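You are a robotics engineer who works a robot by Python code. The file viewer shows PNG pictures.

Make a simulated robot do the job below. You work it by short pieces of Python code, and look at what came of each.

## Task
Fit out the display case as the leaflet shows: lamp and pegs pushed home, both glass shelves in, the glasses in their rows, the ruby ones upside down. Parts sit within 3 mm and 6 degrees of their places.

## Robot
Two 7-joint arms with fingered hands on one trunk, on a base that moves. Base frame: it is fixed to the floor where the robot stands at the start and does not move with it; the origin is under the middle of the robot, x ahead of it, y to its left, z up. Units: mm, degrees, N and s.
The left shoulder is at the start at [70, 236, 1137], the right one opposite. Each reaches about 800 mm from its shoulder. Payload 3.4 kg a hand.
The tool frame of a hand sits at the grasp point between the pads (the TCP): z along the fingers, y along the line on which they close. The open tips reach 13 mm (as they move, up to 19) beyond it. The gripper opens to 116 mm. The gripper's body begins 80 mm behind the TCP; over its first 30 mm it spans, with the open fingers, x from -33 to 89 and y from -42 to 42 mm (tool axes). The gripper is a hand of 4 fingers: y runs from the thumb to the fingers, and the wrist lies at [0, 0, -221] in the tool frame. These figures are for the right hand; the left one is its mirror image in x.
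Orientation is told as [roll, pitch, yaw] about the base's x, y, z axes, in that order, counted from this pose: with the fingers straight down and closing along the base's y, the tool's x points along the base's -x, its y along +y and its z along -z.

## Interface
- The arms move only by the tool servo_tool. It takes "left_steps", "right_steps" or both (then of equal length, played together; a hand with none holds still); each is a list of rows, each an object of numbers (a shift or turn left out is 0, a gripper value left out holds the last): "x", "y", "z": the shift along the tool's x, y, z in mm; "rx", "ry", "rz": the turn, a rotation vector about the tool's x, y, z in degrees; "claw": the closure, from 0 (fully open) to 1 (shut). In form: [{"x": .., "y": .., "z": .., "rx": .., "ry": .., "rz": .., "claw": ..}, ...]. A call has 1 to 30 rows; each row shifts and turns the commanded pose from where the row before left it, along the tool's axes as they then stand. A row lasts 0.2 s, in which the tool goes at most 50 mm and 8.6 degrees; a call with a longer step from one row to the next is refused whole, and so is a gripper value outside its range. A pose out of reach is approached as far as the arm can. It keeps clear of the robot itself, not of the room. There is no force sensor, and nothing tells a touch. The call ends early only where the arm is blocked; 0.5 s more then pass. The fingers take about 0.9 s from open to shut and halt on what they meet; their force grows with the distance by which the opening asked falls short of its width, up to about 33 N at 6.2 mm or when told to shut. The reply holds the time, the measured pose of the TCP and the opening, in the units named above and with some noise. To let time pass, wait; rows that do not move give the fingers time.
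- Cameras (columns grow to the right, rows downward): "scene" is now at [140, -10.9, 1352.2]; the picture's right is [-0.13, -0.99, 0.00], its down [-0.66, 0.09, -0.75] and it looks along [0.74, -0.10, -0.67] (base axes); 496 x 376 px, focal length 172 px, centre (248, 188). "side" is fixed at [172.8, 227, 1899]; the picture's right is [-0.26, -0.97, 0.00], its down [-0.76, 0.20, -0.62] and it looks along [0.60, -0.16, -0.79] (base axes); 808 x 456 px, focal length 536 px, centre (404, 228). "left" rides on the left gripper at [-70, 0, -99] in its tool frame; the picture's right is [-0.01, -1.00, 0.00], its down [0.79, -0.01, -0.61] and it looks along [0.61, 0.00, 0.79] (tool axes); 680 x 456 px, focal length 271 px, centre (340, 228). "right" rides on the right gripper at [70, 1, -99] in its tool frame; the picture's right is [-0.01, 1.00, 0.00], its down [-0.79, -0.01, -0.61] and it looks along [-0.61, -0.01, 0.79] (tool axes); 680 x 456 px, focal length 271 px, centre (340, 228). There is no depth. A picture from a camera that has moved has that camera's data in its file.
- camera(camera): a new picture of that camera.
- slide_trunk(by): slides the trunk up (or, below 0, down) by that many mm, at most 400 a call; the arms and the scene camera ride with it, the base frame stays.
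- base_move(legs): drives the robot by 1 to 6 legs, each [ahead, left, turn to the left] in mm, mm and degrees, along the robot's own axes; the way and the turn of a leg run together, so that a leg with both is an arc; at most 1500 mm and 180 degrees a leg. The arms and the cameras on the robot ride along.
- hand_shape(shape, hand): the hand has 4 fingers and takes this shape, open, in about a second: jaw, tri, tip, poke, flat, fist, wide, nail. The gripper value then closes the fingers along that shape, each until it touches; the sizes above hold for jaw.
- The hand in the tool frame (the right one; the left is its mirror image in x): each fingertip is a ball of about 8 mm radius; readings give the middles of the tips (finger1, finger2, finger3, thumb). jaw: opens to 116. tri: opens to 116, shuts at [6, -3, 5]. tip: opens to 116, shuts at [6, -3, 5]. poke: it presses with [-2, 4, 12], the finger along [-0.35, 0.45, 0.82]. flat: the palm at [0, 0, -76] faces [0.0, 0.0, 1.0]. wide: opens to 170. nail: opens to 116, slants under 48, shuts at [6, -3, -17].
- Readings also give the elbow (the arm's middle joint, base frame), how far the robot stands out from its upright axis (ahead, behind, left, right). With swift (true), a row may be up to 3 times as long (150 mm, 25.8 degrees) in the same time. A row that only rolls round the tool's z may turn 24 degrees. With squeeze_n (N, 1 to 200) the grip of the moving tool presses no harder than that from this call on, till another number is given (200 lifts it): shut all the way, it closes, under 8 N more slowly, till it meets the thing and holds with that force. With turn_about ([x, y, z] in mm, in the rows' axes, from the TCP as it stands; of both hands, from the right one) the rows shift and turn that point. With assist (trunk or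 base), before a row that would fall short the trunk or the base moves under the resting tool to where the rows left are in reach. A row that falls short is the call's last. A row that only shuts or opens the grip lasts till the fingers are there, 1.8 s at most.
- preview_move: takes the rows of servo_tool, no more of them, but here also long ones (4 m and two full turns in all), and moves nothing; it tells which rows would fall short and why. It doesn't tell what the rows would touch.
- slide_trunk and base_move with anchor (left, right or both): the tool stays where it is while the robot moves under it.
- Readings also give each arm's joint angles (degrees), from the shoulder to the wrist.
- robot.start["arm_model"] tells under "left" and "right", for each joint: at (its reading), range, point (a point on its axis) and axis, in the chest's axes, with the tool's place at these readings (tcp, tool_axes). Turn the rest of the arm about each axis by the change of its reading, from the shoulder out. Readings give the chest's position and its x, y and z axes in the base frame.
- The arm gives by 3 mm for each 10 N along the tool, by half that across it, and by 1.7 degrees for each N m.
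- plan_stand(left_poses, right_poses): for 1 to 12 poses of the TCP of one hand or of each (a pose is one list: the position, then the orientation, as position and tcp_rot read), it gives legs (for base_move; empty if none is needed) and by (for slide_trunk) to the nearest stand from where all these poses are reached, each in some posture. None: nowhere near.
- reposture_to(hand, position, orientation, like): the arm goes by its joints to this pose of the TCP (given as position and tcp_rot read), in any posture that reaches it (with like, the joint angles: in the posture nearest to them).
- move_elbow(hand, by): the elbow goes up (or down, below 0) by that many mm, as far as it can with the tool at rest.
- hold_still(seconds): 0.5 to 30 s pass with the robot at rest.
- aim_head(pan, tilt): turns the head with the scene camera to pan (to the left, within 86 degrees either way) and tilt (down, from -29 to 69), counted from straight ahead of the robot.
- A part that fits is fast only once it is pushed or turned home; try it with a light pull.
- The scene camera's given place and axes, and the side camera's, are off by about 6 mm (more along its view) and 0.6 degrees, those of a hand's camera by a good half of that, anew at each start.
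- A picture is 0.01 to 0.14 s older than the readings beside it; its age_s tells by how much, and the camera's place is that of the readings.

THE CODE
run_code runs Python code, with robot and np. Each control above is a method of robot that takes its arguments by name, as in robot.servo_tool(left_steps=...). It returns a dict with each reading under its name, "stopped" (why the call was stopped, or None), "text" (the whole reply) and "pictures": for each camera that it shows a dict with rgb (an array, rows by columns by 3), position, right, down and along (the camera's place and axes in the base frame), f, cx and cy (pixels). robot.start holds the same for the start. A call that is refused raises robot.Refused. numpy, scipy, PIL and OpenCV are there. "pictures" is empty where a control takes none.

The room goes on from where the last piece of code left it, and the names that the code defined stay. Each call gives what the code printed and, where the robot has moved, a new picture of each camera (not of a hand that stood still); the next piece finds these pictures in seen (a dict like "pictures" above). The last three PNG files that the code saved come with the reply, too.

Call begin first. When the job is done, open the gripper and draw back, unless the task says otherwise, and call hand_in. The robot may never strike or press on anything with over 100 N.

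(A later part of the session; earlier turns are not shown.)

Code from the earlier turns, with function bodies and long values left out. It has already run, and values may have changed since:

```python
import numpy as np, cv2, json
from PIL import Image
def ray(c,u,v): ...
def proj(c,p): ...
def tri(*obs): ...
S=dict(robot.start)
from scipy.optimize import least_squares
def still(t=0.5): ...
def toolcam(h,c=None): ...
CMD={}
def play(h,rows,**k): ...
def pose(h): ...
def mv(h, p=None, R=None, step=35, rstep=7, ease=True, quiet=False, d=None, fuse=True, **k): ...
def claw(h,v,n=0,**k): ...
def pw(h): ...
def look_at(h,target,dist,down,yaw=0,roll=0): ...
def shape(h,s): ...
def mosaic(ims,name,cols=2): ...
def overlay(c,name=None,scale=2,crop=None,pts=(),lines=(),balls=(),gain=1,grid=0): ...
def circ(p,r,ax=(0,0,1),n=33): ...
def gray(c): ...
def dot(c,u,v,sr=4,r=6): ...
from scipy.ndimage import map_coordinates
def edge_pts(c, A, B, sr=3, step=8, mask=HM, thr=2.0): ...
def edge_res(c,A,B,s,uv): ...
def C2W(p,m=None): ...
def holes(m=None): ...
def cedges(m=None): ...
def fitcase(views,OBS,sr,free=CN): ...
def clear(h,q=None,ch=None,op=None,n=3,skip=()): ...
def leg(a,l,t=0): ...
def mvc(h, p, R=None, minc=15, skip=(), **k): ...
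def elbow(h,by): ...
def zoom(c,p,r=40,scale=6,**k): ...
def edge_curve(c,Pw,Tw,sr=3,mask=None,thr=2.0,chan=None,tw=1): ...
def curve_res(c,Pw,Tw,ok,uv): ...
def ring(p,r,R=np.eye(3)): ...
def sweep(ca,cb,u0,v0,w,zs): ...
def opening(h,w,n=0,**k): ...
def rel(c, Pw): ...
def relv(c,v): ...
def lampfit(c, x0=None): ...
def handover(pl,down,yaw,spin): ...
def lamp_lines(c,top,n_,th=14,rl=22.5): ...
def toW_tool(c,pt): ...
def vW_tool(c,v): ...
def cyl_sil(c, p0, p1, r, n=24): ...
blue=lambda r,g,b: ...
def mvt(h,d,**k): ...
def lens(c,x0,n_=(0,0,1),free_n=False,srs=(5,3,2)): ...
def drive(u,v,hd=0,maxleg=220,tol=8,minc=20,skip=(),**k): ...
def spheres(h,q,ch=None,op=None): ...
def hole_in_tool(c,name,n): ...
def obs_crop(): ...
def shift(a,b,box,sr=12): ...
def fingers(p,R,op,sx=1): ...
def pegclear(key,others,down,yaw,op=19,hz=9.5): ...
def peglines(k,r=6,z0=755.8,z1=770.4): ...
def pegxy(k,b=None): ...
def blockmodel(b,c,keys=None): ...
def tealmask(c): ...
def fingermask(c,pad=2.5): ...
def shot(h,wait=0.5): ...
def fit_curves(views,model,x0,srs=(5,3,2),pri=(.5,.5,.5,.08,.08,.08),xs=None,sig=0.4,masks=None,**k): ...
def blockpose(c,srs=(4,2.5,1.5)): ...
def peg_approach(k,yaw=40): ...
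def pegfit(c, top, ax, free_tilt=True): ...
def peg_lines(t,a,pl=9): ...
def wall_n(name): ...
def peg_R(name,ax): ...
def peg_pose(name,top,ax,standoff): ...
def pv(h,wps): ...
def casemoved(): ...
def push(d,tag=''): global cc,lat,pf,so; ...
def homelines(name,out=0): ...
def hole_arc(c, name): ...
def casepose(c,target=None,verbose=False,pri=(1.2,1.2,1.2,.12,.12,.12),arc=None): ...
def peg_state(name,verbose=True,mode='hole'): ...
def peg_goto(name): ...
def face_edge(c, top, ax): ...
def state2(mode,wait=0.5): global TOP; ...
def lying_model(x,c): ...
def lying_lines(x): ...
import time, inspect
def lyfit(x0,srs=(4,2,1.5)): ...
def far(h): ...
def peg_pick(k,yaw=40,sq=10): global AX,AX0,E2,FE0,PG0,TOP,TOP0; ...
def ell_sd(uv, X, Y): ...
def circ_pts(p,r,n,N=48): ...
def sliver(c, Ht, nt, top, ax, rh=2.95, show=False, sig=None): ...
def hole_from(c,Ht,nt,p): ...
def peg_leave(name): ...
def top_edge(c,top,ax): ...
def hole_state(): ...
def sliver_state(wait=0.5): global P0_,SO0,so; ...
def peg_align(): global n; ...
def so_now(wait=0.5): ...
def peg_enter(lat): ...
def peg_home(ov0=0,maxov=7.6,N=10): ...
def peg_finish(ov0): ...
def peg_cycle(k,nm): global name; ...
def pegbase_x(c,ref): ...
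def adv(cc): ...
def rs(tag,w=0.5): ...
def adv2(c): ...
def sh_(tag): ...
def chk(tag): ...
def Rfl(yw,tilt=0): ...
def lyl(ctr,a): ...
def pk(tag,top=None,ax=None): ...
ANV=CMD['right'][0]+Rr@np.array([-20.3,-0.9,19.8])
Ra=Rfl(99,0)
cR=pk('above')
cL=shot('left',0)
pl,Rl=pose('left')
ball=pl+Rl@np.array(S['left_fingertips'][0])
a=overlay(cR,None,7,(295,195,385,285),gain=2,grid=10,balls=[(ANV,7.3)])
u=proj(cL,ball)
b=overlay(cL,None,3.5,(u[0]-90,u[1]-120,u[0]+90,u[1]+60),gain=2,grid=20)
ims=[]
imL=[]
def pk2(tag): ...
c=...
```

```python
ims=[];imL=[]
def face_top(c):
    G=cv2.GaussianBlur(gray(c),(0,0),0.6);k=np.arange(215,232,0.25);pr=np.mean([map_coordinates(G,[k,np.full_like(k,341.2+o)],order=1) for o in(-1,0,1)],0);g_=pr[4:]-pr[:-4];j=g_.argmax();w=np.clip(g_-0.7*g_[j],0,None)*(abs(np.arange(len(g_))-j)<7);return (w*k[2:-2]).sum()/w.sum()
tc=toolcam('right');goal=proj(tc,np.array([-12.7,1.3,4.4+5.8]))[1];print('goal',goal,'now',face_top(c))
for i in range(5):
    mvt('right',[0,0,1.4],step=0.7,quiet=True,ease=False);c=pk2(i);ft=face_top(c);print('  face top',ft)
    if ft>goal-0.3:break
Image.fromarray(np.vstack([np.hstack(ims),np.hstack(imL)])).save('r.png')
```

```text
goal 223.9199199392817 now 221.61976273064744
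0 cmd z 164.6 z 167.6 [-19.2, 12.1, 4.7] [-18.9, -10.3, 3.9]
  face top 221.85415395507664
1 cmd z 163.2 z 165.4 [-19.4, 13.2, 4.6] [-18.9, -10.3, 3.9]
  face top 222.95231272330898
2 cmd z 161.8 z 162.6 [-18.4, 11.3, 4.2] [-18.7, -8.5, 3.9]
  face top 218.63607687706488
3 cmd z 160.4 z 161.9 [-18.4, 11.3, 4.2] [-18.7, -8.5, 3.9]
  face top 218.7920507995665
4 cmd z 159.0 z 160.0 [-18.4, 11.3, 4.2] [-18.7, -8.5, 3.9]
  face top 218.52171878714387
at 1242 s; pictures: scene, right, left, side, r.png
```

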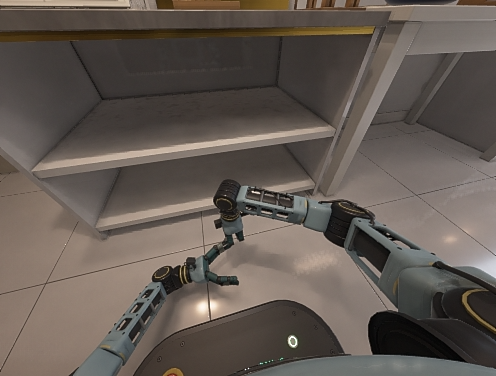

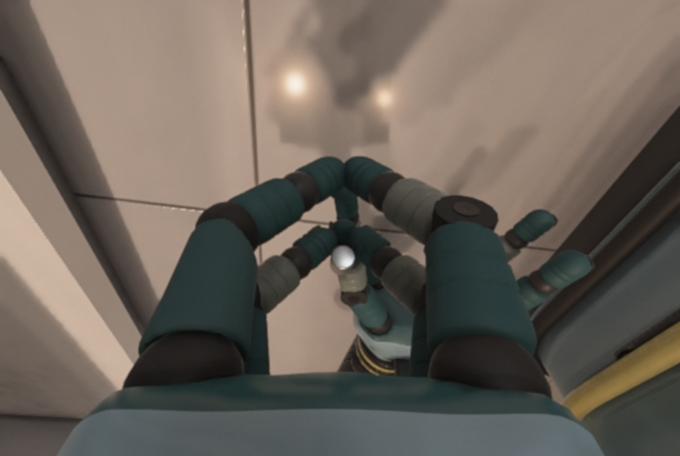

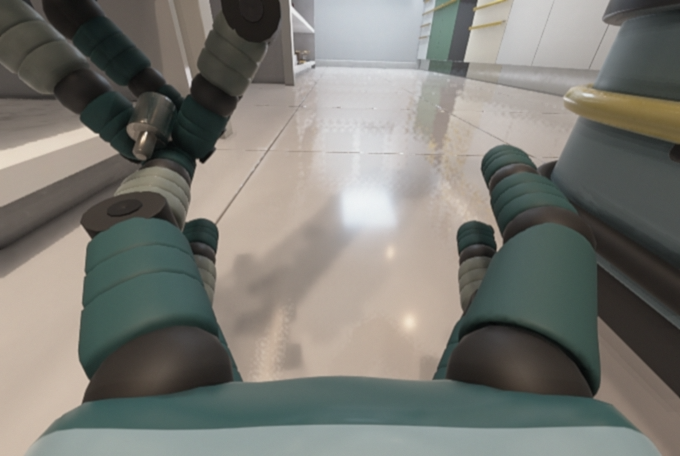

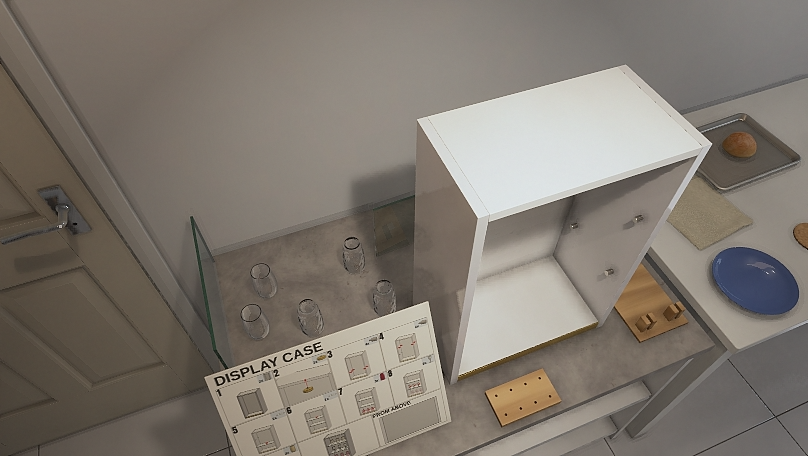

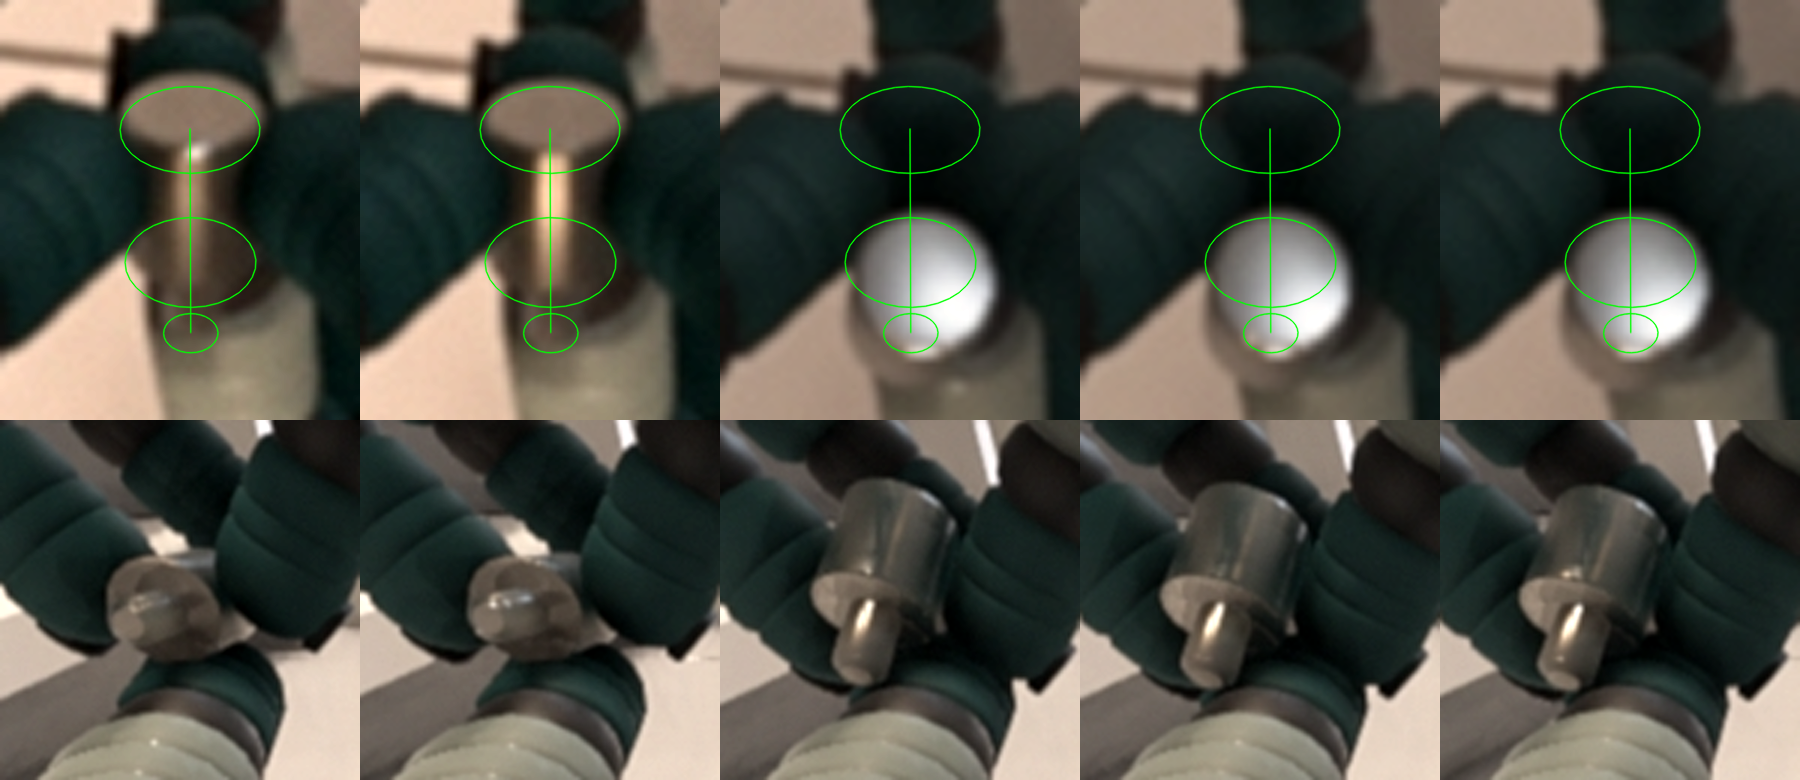

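```python
cR=shot('right');cL=shot('left',0);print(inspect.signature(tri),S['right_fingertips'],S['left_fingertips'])
a=overlay(cR,None,9,(300,205,390,295),gain=2,grid=10);b=overlay(cL,None,6.75,(95,70,215,190),gain=2,grid=10)
a=(255*(a/255.)**0.6).astype(np.uint8);b=(255*(b/255.)**0.6).astype(np.uint8)
Image.fromarray(np.hstack([a,b[:810]])).save('r.png')
pl,Rl=pose('left');ball=pl+Rl@np.array(S['left_fingertips'][0]);print('anvil in right tool',rel(cR,ball), 'left cam in right tool',rel(cR,cL['position']))
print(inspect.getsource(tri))
```

```text
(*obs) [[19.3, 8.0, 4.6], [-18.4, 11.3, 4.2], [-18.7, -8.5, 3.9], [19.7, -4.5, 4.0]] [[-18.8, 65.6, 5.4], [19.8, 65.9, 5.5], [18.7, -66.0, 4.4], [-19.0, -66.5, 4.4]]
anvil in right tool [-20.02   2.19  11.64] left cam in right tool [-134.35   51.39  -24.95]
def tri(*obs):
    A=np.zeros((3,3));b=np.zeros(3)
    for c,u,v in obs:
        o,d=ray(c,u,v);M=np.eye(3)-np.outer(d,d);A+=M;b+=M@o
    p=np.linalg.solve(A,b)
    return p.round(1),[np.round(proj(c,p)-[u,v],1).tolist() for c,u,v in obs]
at 1242 s; pictures: scene, side, r.png
```

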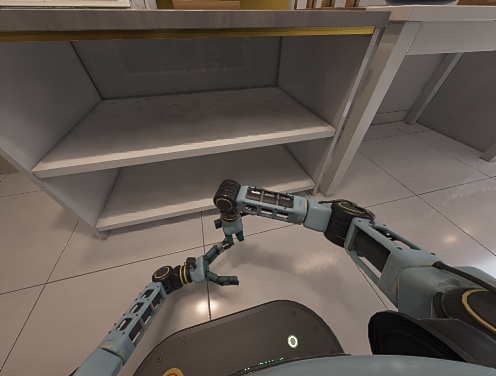

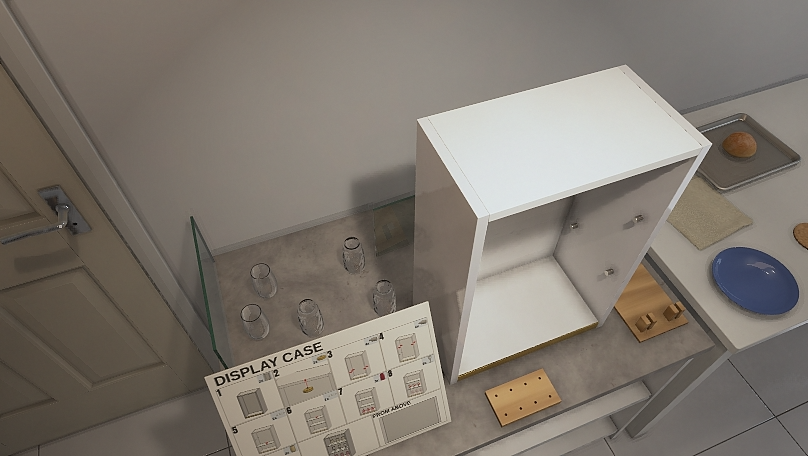

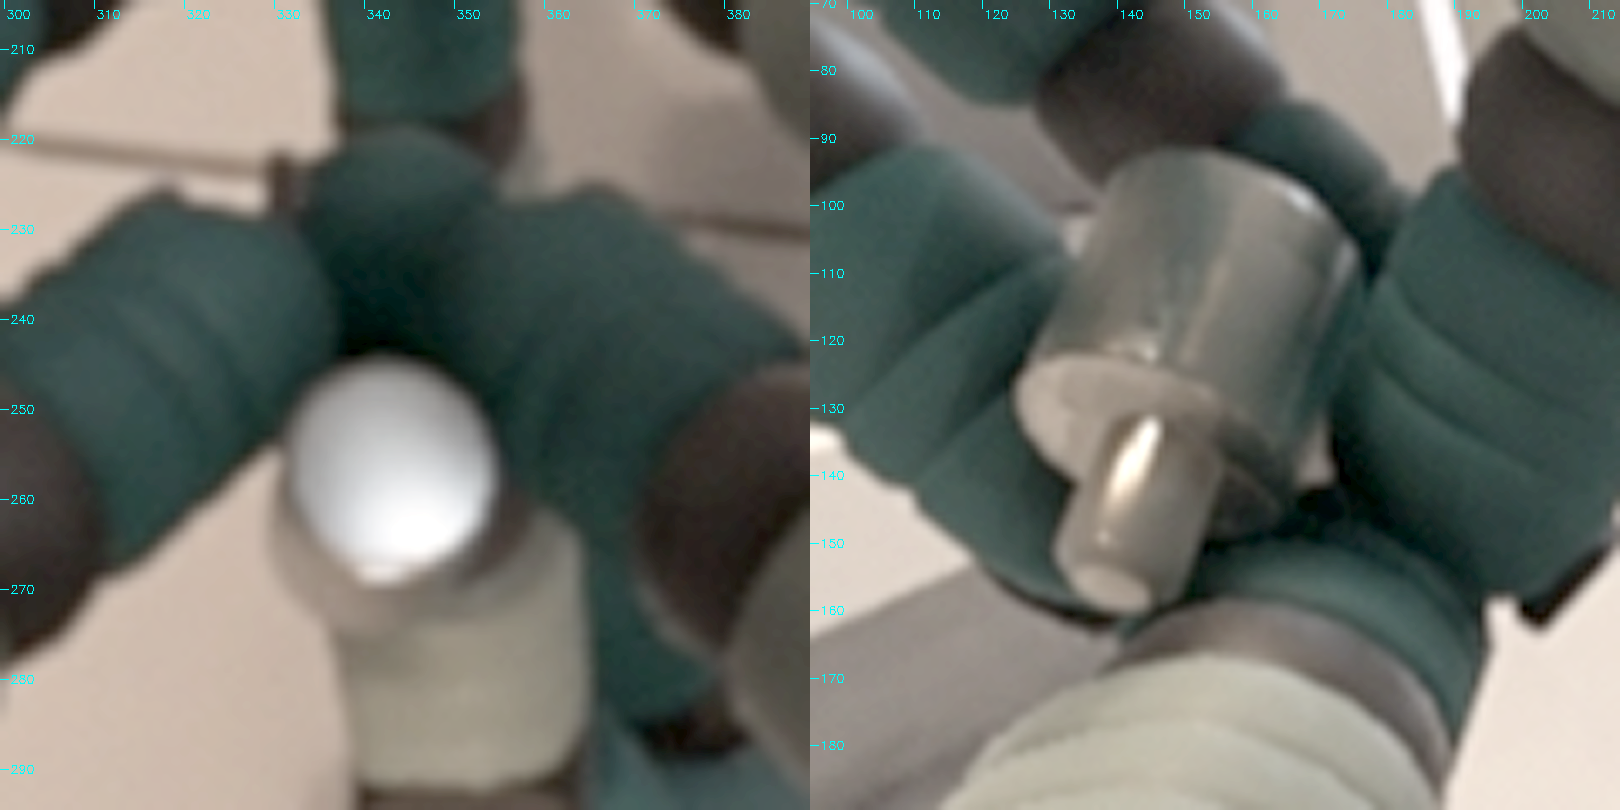

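```python
F,e1=tri((cR,342.8,256.8),(cL,157,104));Sh,e2=tri((cR,340.7,263.5),(cL,145.5,135.5));print(e1,e2,np.linalg.norm(F-Sh))
Ft,St=rel(cR,F),rel(cR,Sh);axn=(St-Ft)/np.linalg.norm(St-Ft);print(Ft,St,axn)
def dcyl(P):
    v=np.array(P)-Ft;s=v@axn;r=np.linalg.norm(v-s*axn);return round(s,1),round(r,1),round(np.hypot(max(0,r-5.8),max(0,-s,s-15)),1)
print([dcyl(t) for t in S['right_fingertips'][1:3]],dcyl(rel(cR,ball)))
print([np.linalg.norm(rel(cR,ball)-np.array(t)) for t in S['right_fingertips'][1:3]])
aw=(Sh-F)/np.linalg.norm(Sh-F)
a=overlay(cR,None,7,(300,205,390,295),gain=2,lines=peg_lines(F,aw));b=overlay(cL,None,5.25,(95,70,215,190),gain=2,lines=peg_lines(F,aw))
Image.fromarray(np.hstack([a,b[:630]])).save('r.png')
```

```text
[[0.8, -0.4], [-1.4, -0.4]] [[0.5, -0.3], [-1.1, -0.2]] 15.025977505640038
[-18.28   2.49  -8.01] [-30.92   1.29   0.04] [-0.84 -0.08  0.54]
[(np.float64(5.9), np.float64(13.8), np.float64(8.0)), (np.float64(7.6), np.float64(14.3), np.float64(8.5))] (np.float64(12.0), np.float64(15.6), np.float64(9.8))
[np.float64(11.873299862287872), np.float64(13.258652048045306)]
at 1242 s; pictures: r.png
```

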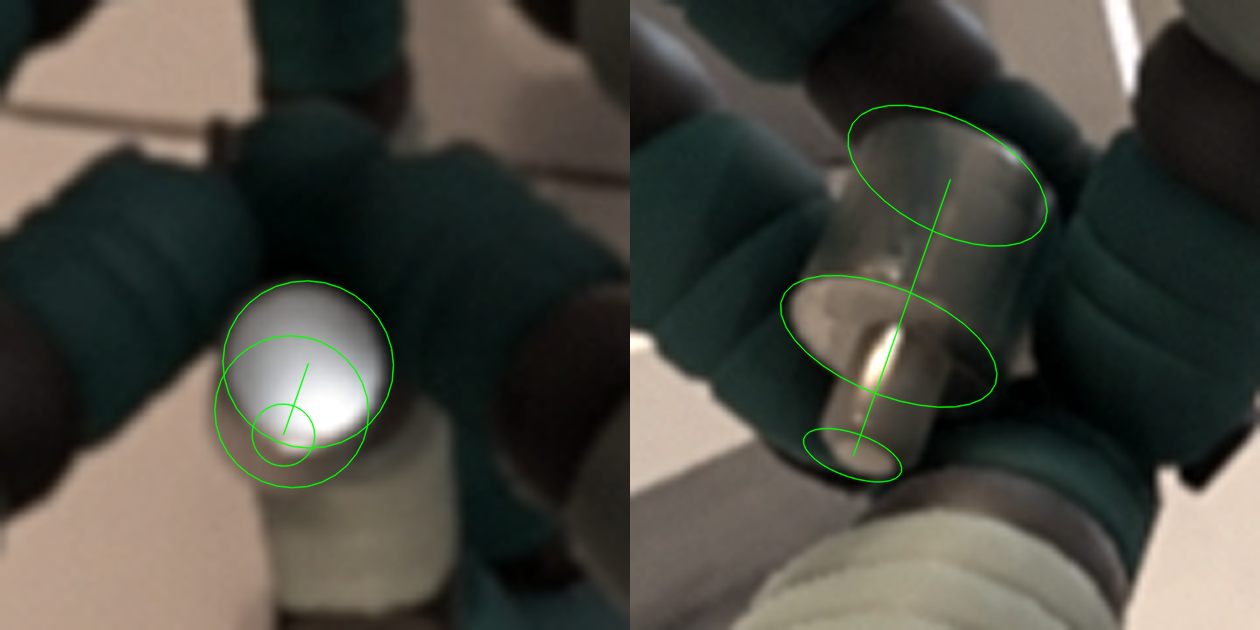

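```python
def two(tag,wait=0.5):
    global cR,cL
    cR=shot('right',wait);cL=shot('left',0);pl,Rl=pose('left');ball=pl+Rl@np.array(S['left_fingertips'][0]);print(tag,'anvil',rel(cR,ball),S['right_fingertips'][1:3])
    a=overlay(cR,None,7,(300,205,390,295),gain=2,grid=10);b=overlay(cL,None,5.25,(95,70,215,190),gain=2,grid=10)
    return (255*(np.hstack([a,b[:630]])/255.)**0.65).astype(np.uint8)
play('right',[dict(y=0.7,claw=1-8/116.),dict(y=0.7,z=-0.5,claw=1-12.6/116.),dict(x=0)],squeeze_n=3);CMD['right']=(CMD['right'][0]+CMD['right'][1]@np.array([0,1.4,-0.5]),CMD['right'][1])
Image.fromarray(two('opened')).save('r.png')
```

```text
opened anvil [-17.63  -2.64   8.31] [[-18.7, 15.1, 3.9], [-19.1, -14.8, 5.3]]
at 1245 s; pictures: scene, right, left, side, r.png
```

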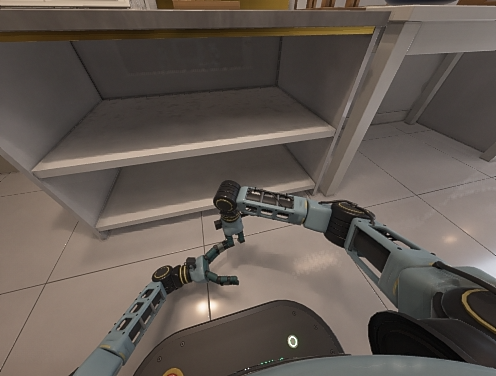

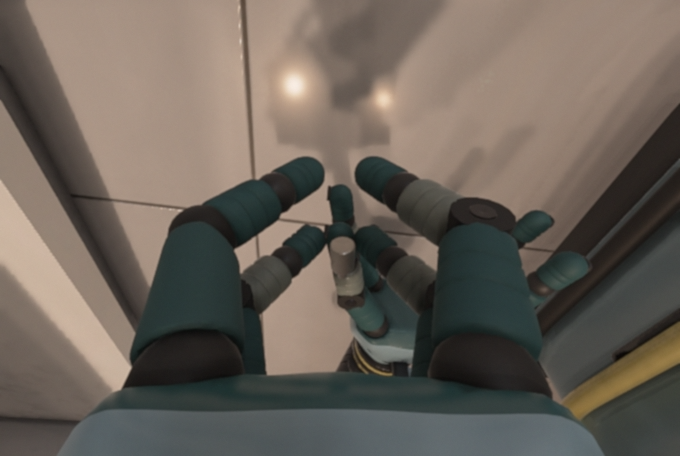

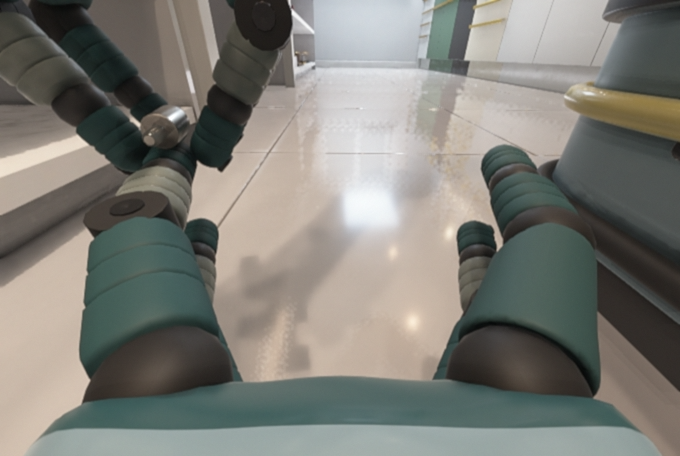

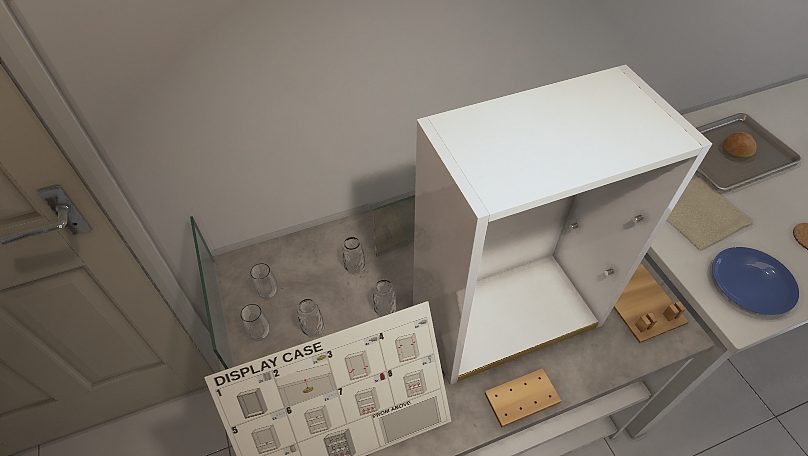

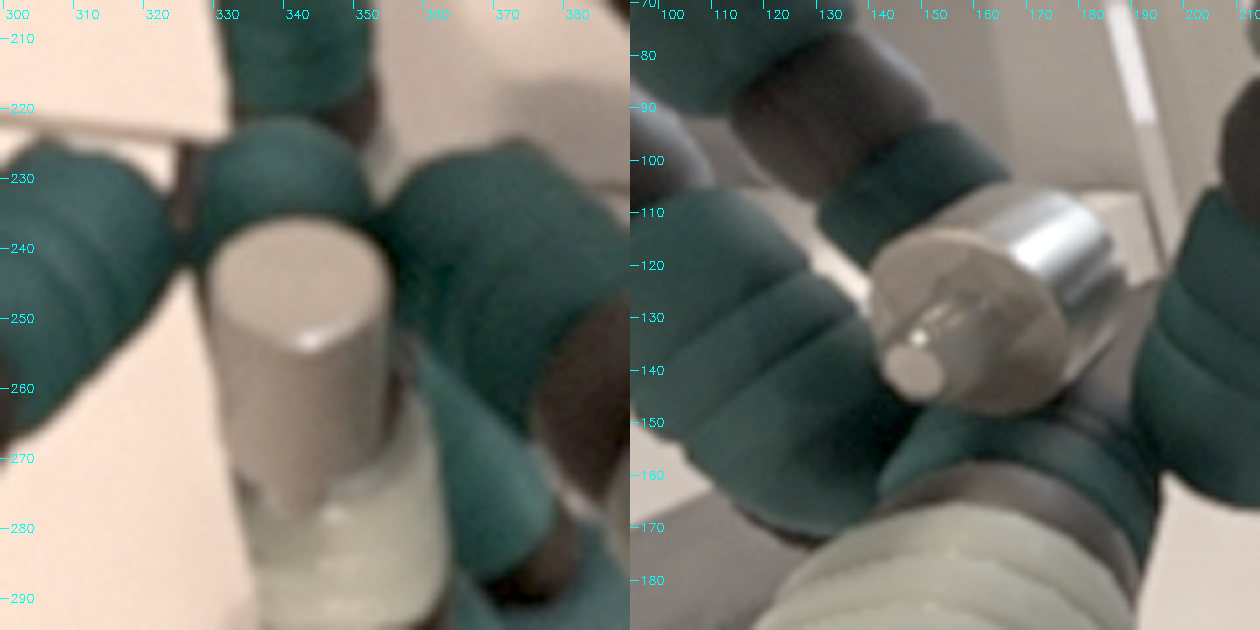

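```python
Sh,e2=tri((cR,341.5,264),(cL,158.5,130.5));Pt,e3=tri((cR,341.3,275.7),(cL,148.7,140.3));print(e2,e3,rel(cR,Sh),rel(cR,Pt))
St=rel(cR,Sh);tc=toolcam('right');o,d_=ray(tc,342.5,245.3)
ss=np.linspace(100,160,601);Fs=o+ss[:,None]*d_;j=np.where(abs(np.linalg.norm(Fs-St,axis=1)-15)<0.06)[0];print(Fs[j])
Ft=min(Fs[j],key=lambda f:abs(f[2]-St[2]));axn=(St-Ft)/15;gp=Ft+axn*6.3;print(Ft,axn,'grip point',gp)
```

```text
[[0.3, -0.1], [-0.6, -0.1]] [[0.6, -0.4], [-1.5, -0.3]] [-27.22   1.6   -4.06] [-36.63   1.68  -3.24]
[[-12.45   1.98  -6.69]
 [-27.93   1.95  10.86]
 [-28.     1.95  10.94]]
[-12.45   1.98  -6.69] [-0.98 -0.03  0.18] grip point [-18.65   1.82  -5.58]
at 1245 s; pictures: none, as the robot has not moved
```

```python
mvt('right',[0,0.3,-3.5],step=0.6,quiet=True,ease=False);i1=two('a')
mvt('right',[0.3,1.2,-3.5],step=0.6,quiet=True,ease=False);i2=two('b')
Image.fromarray(np.vstack([i1,i2])).save('r.png')
```

```text
a anvil [-17.89  -0.02  12.77] [[-18.7, 15.1, 3.9], [-18.9, -14.0, 5.1]]
b anvil [-18.9   -3.61  15.83] [[-18.7, 15.1, 3.9], [-18.9, -15.4, 5.3]]
at 1249 s; pictures: scene, right, side, r.png
```

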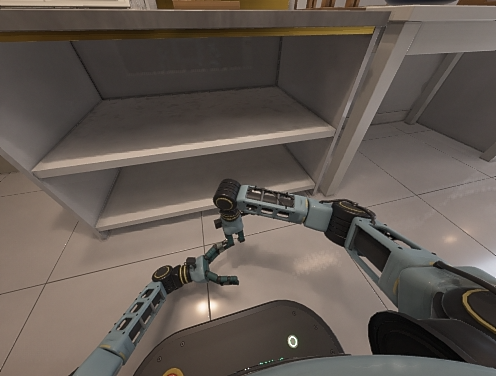

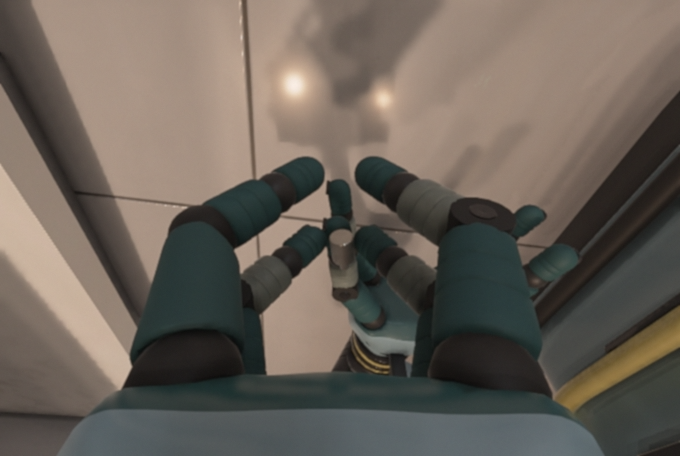

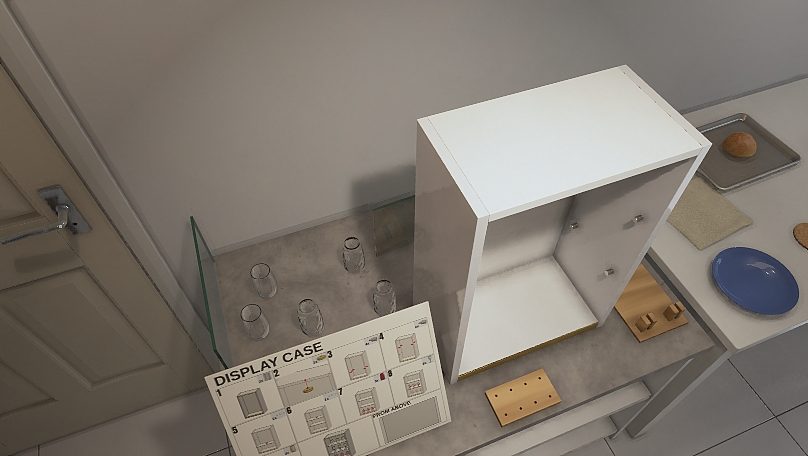

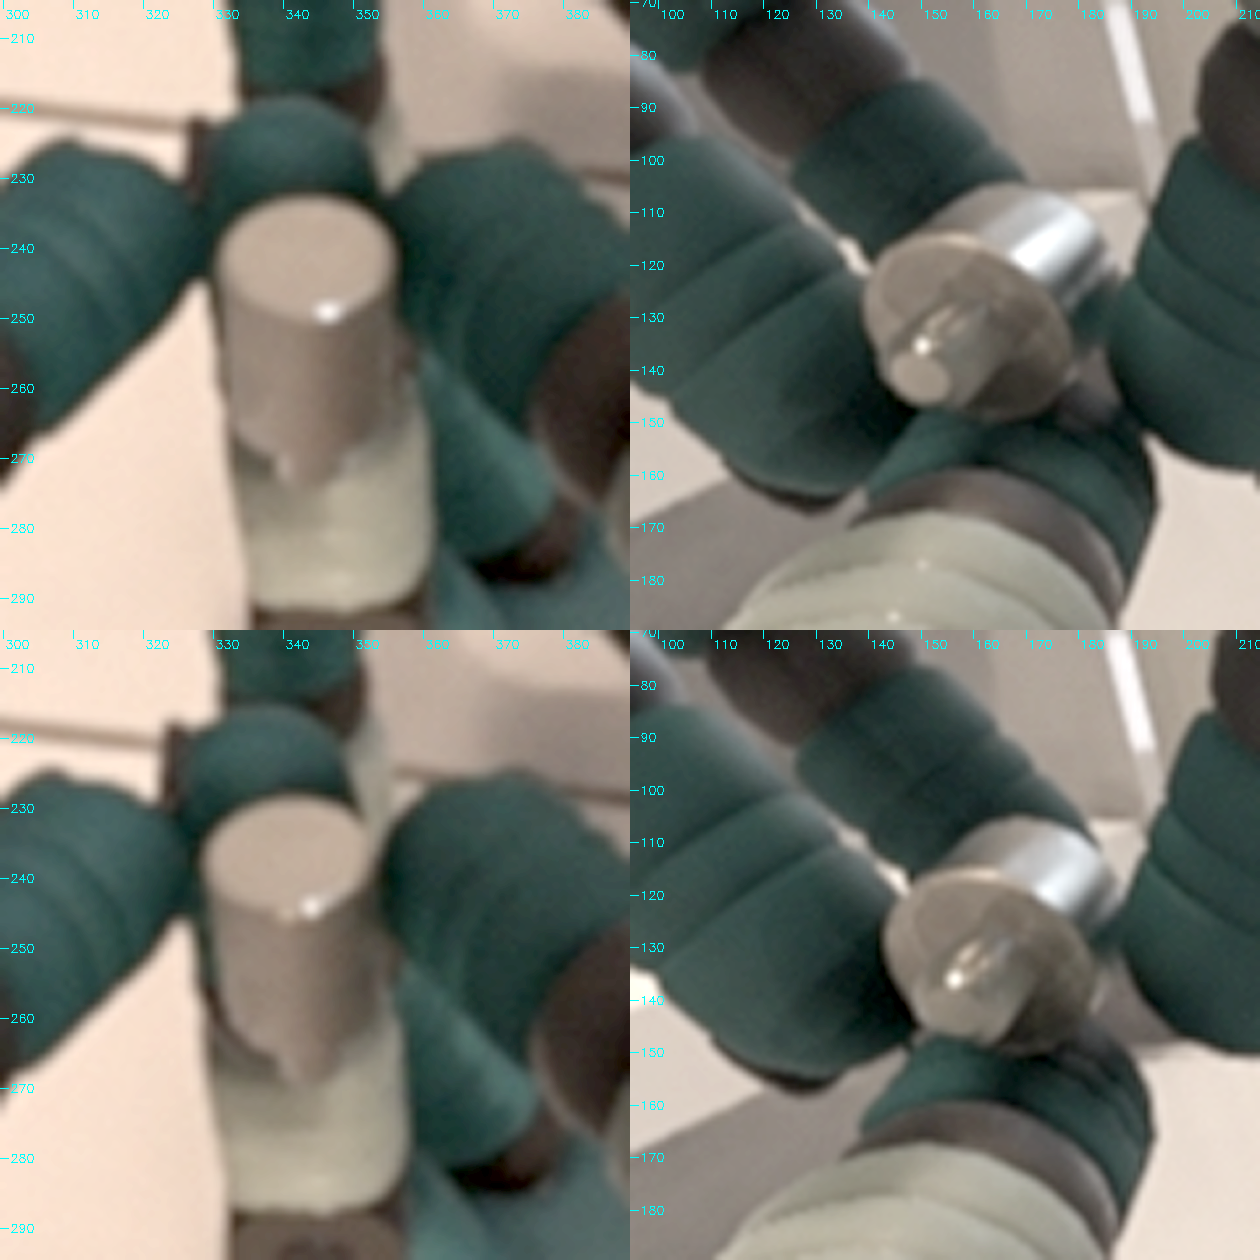

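```python
mvt('right',[0,0.2,-3.0],step=0.6,quiet=True,ease=False);i1=two('c')
tips=[toW_tool(cR,np.array(t)) for t in([-19,14.8,4.6],[-19,-14.6,4.6])]
a=overlay(cR,None,7,(300,205,390,295),gain=2,balls=[(t,7.6) for t in tips],lines=[[toW_tool(cR,p) for p in L] for L in peg_lines(np.array([-12.7,0.3,4.4]),np.array([-0.995,0.05,0.08]))])
b=overlay(cL,None,4.5,(95,60,235,200),gain=2,balls=[(t,7.6) for t in tips],lines=[[toW_tool(cR,p) for p in L] for L in peg_lines(np.array([-12.7,0.3,4.4]),np.array([-0.995,0.05,0.08]))])
Image.fromarray(np.vstack([i1,(255*(np.hstack([a,b[:630]])/255.)**0.65).astype(np.uint8)])).save('r.png')
```

```text
c anvil [-20.09  -2.48  19.68] [[-18.7, 15.1, 3.9], [-18.9, -15.4, 5.3]]
at 1252 s; pictures: scene, right, side, r.png
```

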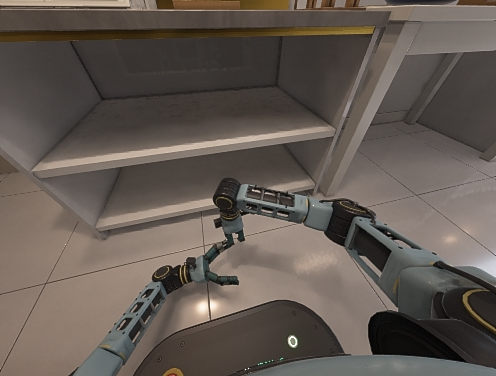

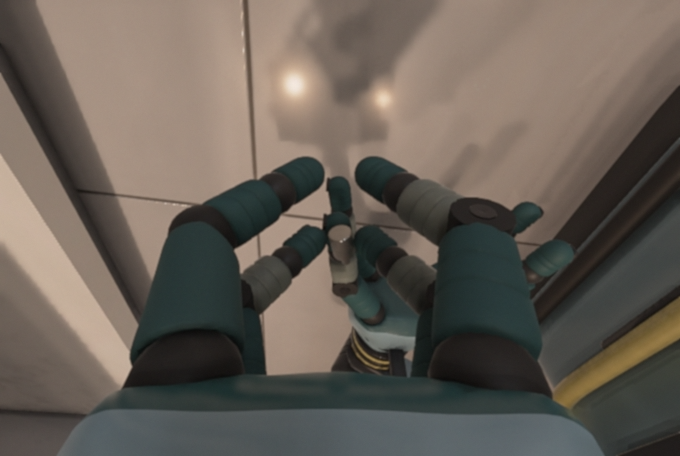

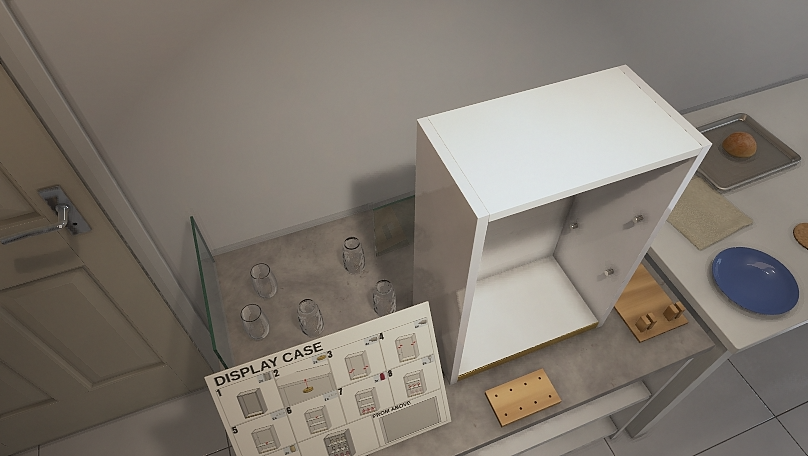

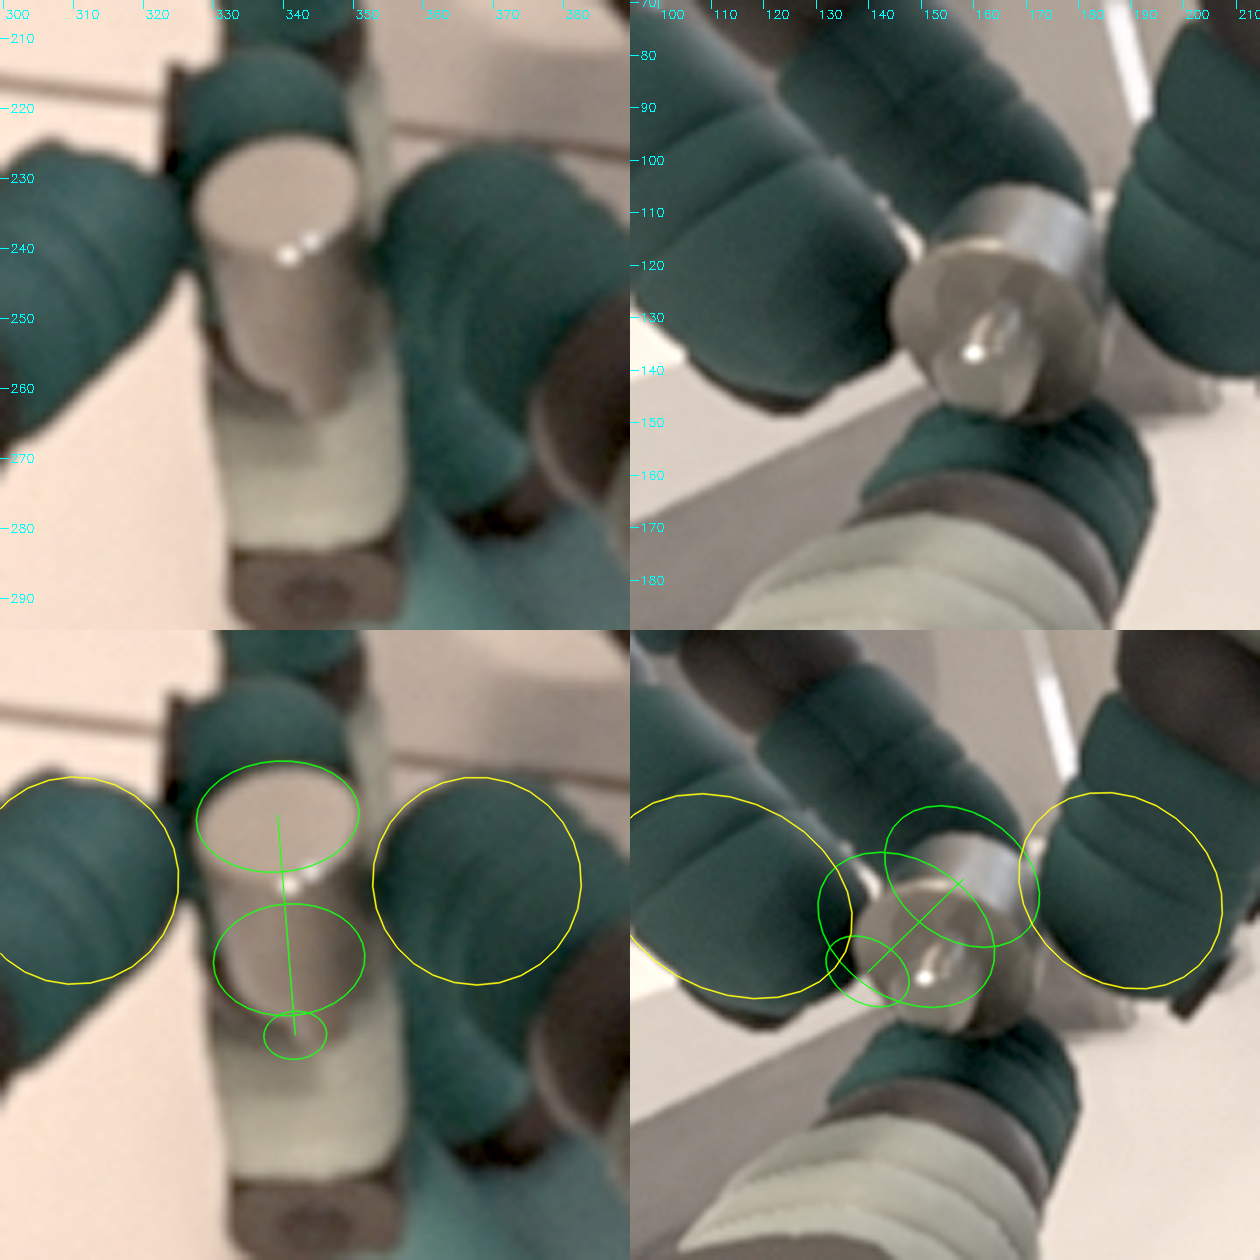

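```python
mvt('right',[0,0,0.5],quiet=True,ease=False)
claw('right',1,squeeze_n=4);i1=two('closed')
def ovl(top,ax):
    tips=[toW_tool(cR,np.array([-19,s*11.7+0.5,4.5])) for s in(1,-1)];L=[[toW_tool(cR,p) for p in L] for L in peg_lines(np.array(top),np.array(ax)/np.linalg.norm(ax))]
    a=overlay(cR,None,7,(300,205,390,295),gain=2,balls=[(t,7.6) for t in tips],lines=L);b=overlay(cL,None,4.5,(95,60,235,200),gain=2,balls=[(t,7.6) for t in tips],lines=L)
    return (255*(np.hstack([a,b[:630]])/255.)**0.65).astype(np.uint8)
Image.fromarray(np.vstack([i1,ovl([-13,0.5,4.0],[-1,0,0.08])])).save('r.png')
```

```text
right opening 2.8 [[19.4, 5.9, 4.2], [-18.8, 11.3, 4.9], [-19.3, -11.5, 4.9], [19.3, -7.4, 3.8]]
closed anvil [-20.03  -2.55  19.71] [[-18.8, 11.3, 4.9], [-19.3, -11.5, 4.9]]
at 1254 s; pictures: scene, right, side, r.png
```

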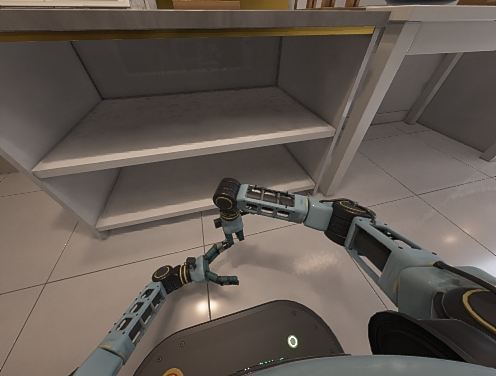

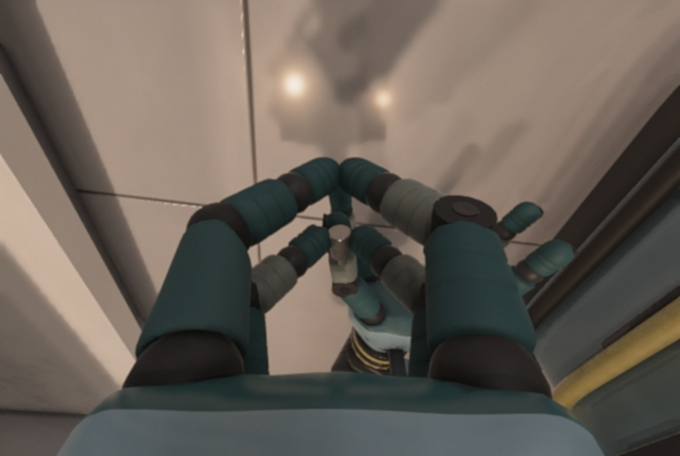

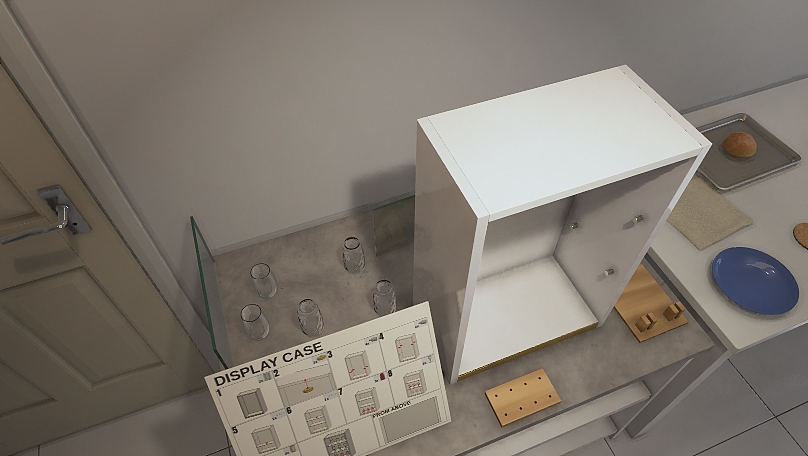

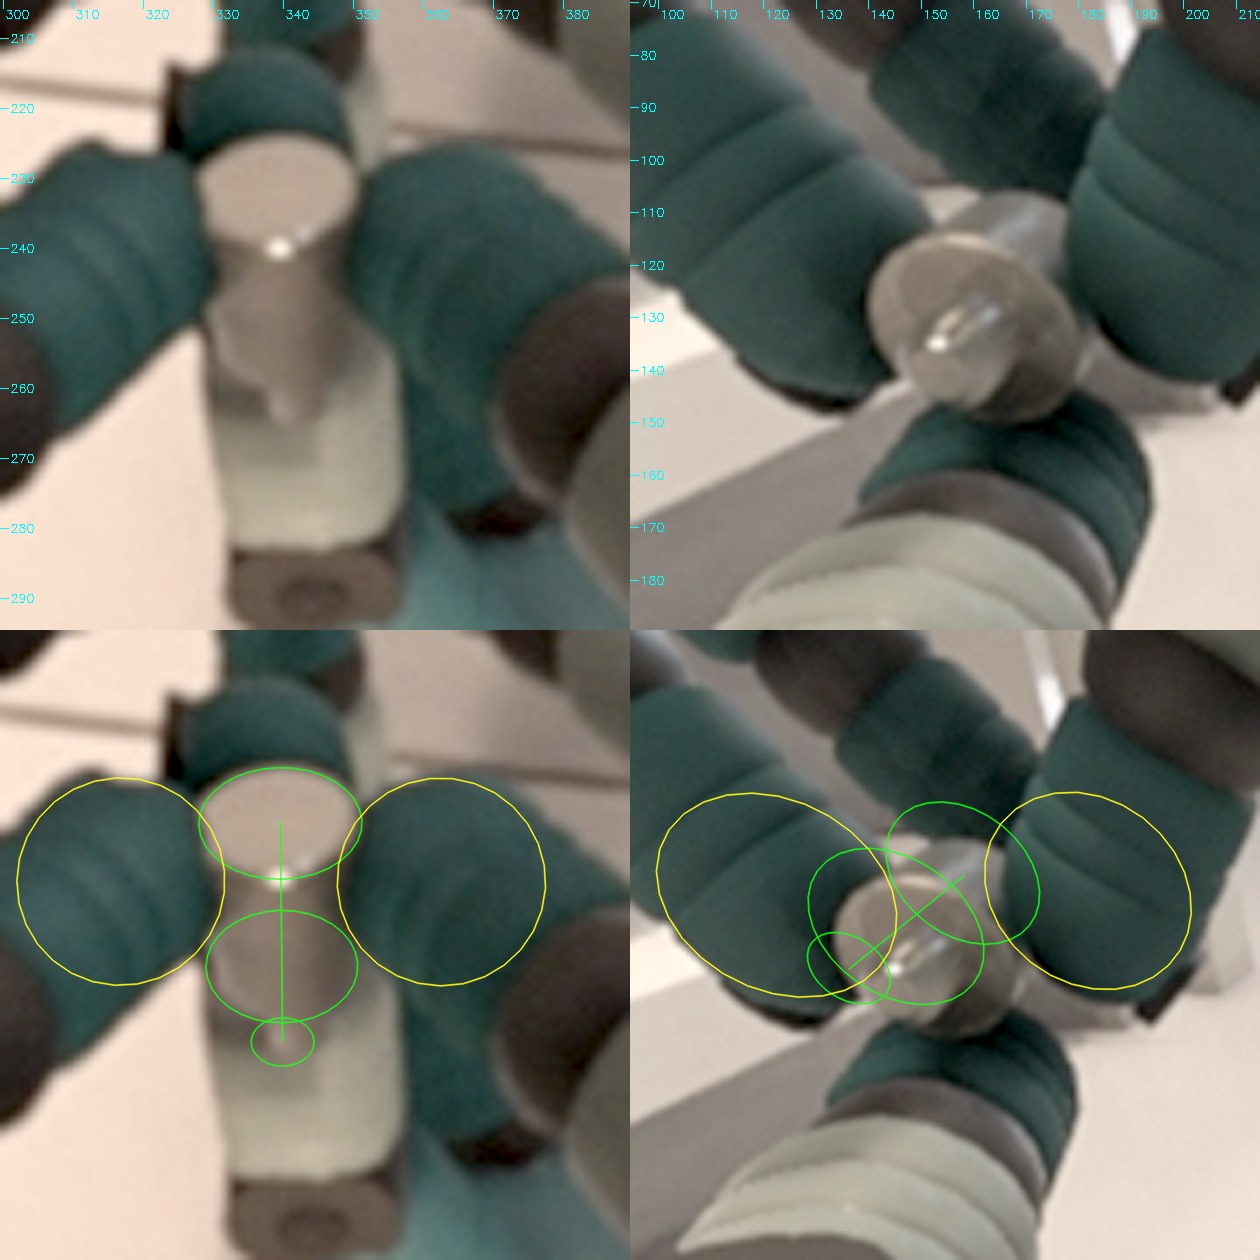

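```python
def relcam(cL,cR):
    o=rel(cR,cL['position']);return dict(position=o,right=relv(cR,cL['right']),down=relv(cR,cL['down']),along=relv(cR,cL['along']),f=271.,cx=340.,cy=228.,rgb=cL['rgb'])
def ball_sil(c,p,r,angs):
    z=p-c['position'];d=np.linalg.norm(z);z/=d;e1=c['right']-z*(z@c['right']);e1/=np.linalg.norm(e1);e2=np.cross(z,e1);t=np.radians(angs)[:,None]
    return p-z*r*r/d+r*np.sqrt(1-r*r/d/d)*(np.cos(t)*e1+np.sin(t)*e2),-np.sin(t)*e1+np.cos(t)*e2
def fit2(x0,ty=(11.6,-11.3),verbose=True):
    kL=relcam(cL,cR);kR=toolcam('right',cR);t1=np.array([-19,ty[0],4.5]);t2=np.array([-19,ty[1],4.5])
    def par(x):
        a=np.array([-1,x[3],x[4]]);return x[:3],a/np.linalg.norm(a)
    def cams(x): 
        k=dict(kL);k['position']=kL['position']+x[5:8];return k
    def rg(p,r,a,t0,t1_,n=14):
        e2=np.cross(a,[0,1.,0]);e2/=np.linalg.norm(e2);e1=np.cross(e2,a);t=np.radians(np.linspace(t0,t1_,n))[:,None];return p+r*(np.cos(t)*e1+np.sin(t)*e2),-np.sin(t)*e1+np.cos(t)*e2
    def feats(x):
        t,a=par(x);k=cams(x)
        return [(k,*ball_sil(k,t1,7.6,np.linspace(75,115,8))),(k,*ball_sil(k,t1,7.6,np.linspace(185,215,6))),(k,*ball_sil(k,t2,7.6,np.linspace(45,70,6))),(k,*ball_sil(k,t2,7.6,np.linspace(130,165,6))),(k,*rg(t+a*15,5.8,a,0,345,24)),(kR,*rg(t+a*0.3,5.6,a,215,325,12)),(kR,*rg(t+a*15,5.8,a,25,55,5)),(kR,*rg(t+a*15,5.8,a,125,155,5))]
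    x=np.array(x0,float)
    for sr in(3,2,1.5):
        E=[edge_curve(k,P,T,sr=sr,thr=1.2) for k,P,T in feats(x)]
        s=least_squares(lambda y:np.concatenate([curve_res(k,P,T,*e)/0.4 for (k,P,T),e in zip(feats(y),E)]+[y[5:8]/1.5,(y[3:5]-x0[3:5])/0.15]),x,loss='cauchy');x=s.x
    t,a=par(x);print('top',t,'axis',a,'at pinch',t+a*((-19-t[0])/a[0]),'cam',x[5:8],[int(e[0].sum()) for e in E])
    L=[list(P) for k,P,T in feats(x)];k=cams(x)
    return x,np.hstack([overlay(kR,None,7,(300,205,390,295),gain=2,lines=L[5:]),overlay(k,None,4.5,(95,60,235,200),gain=2,lines=L[:5])[:630]])
x2,im=fit2([-14.6,0.3,5.6,0.03,0.06,0,-1.3,-1.0]);Image.fromarray((255*(im/255.)**0.7).astype(np.uint8)).save('r.png')
```

```text
top [-13.57   0.14   5.63] axis [-1.    0.06  0.03] at pinch [-19.     0.46   5.8 ] cam [ 4.04 -2.94 -0.3 ] [8, 6, 4, 3, 21, 12, 0, 4]
at 1254 s; pictures: r.png
```

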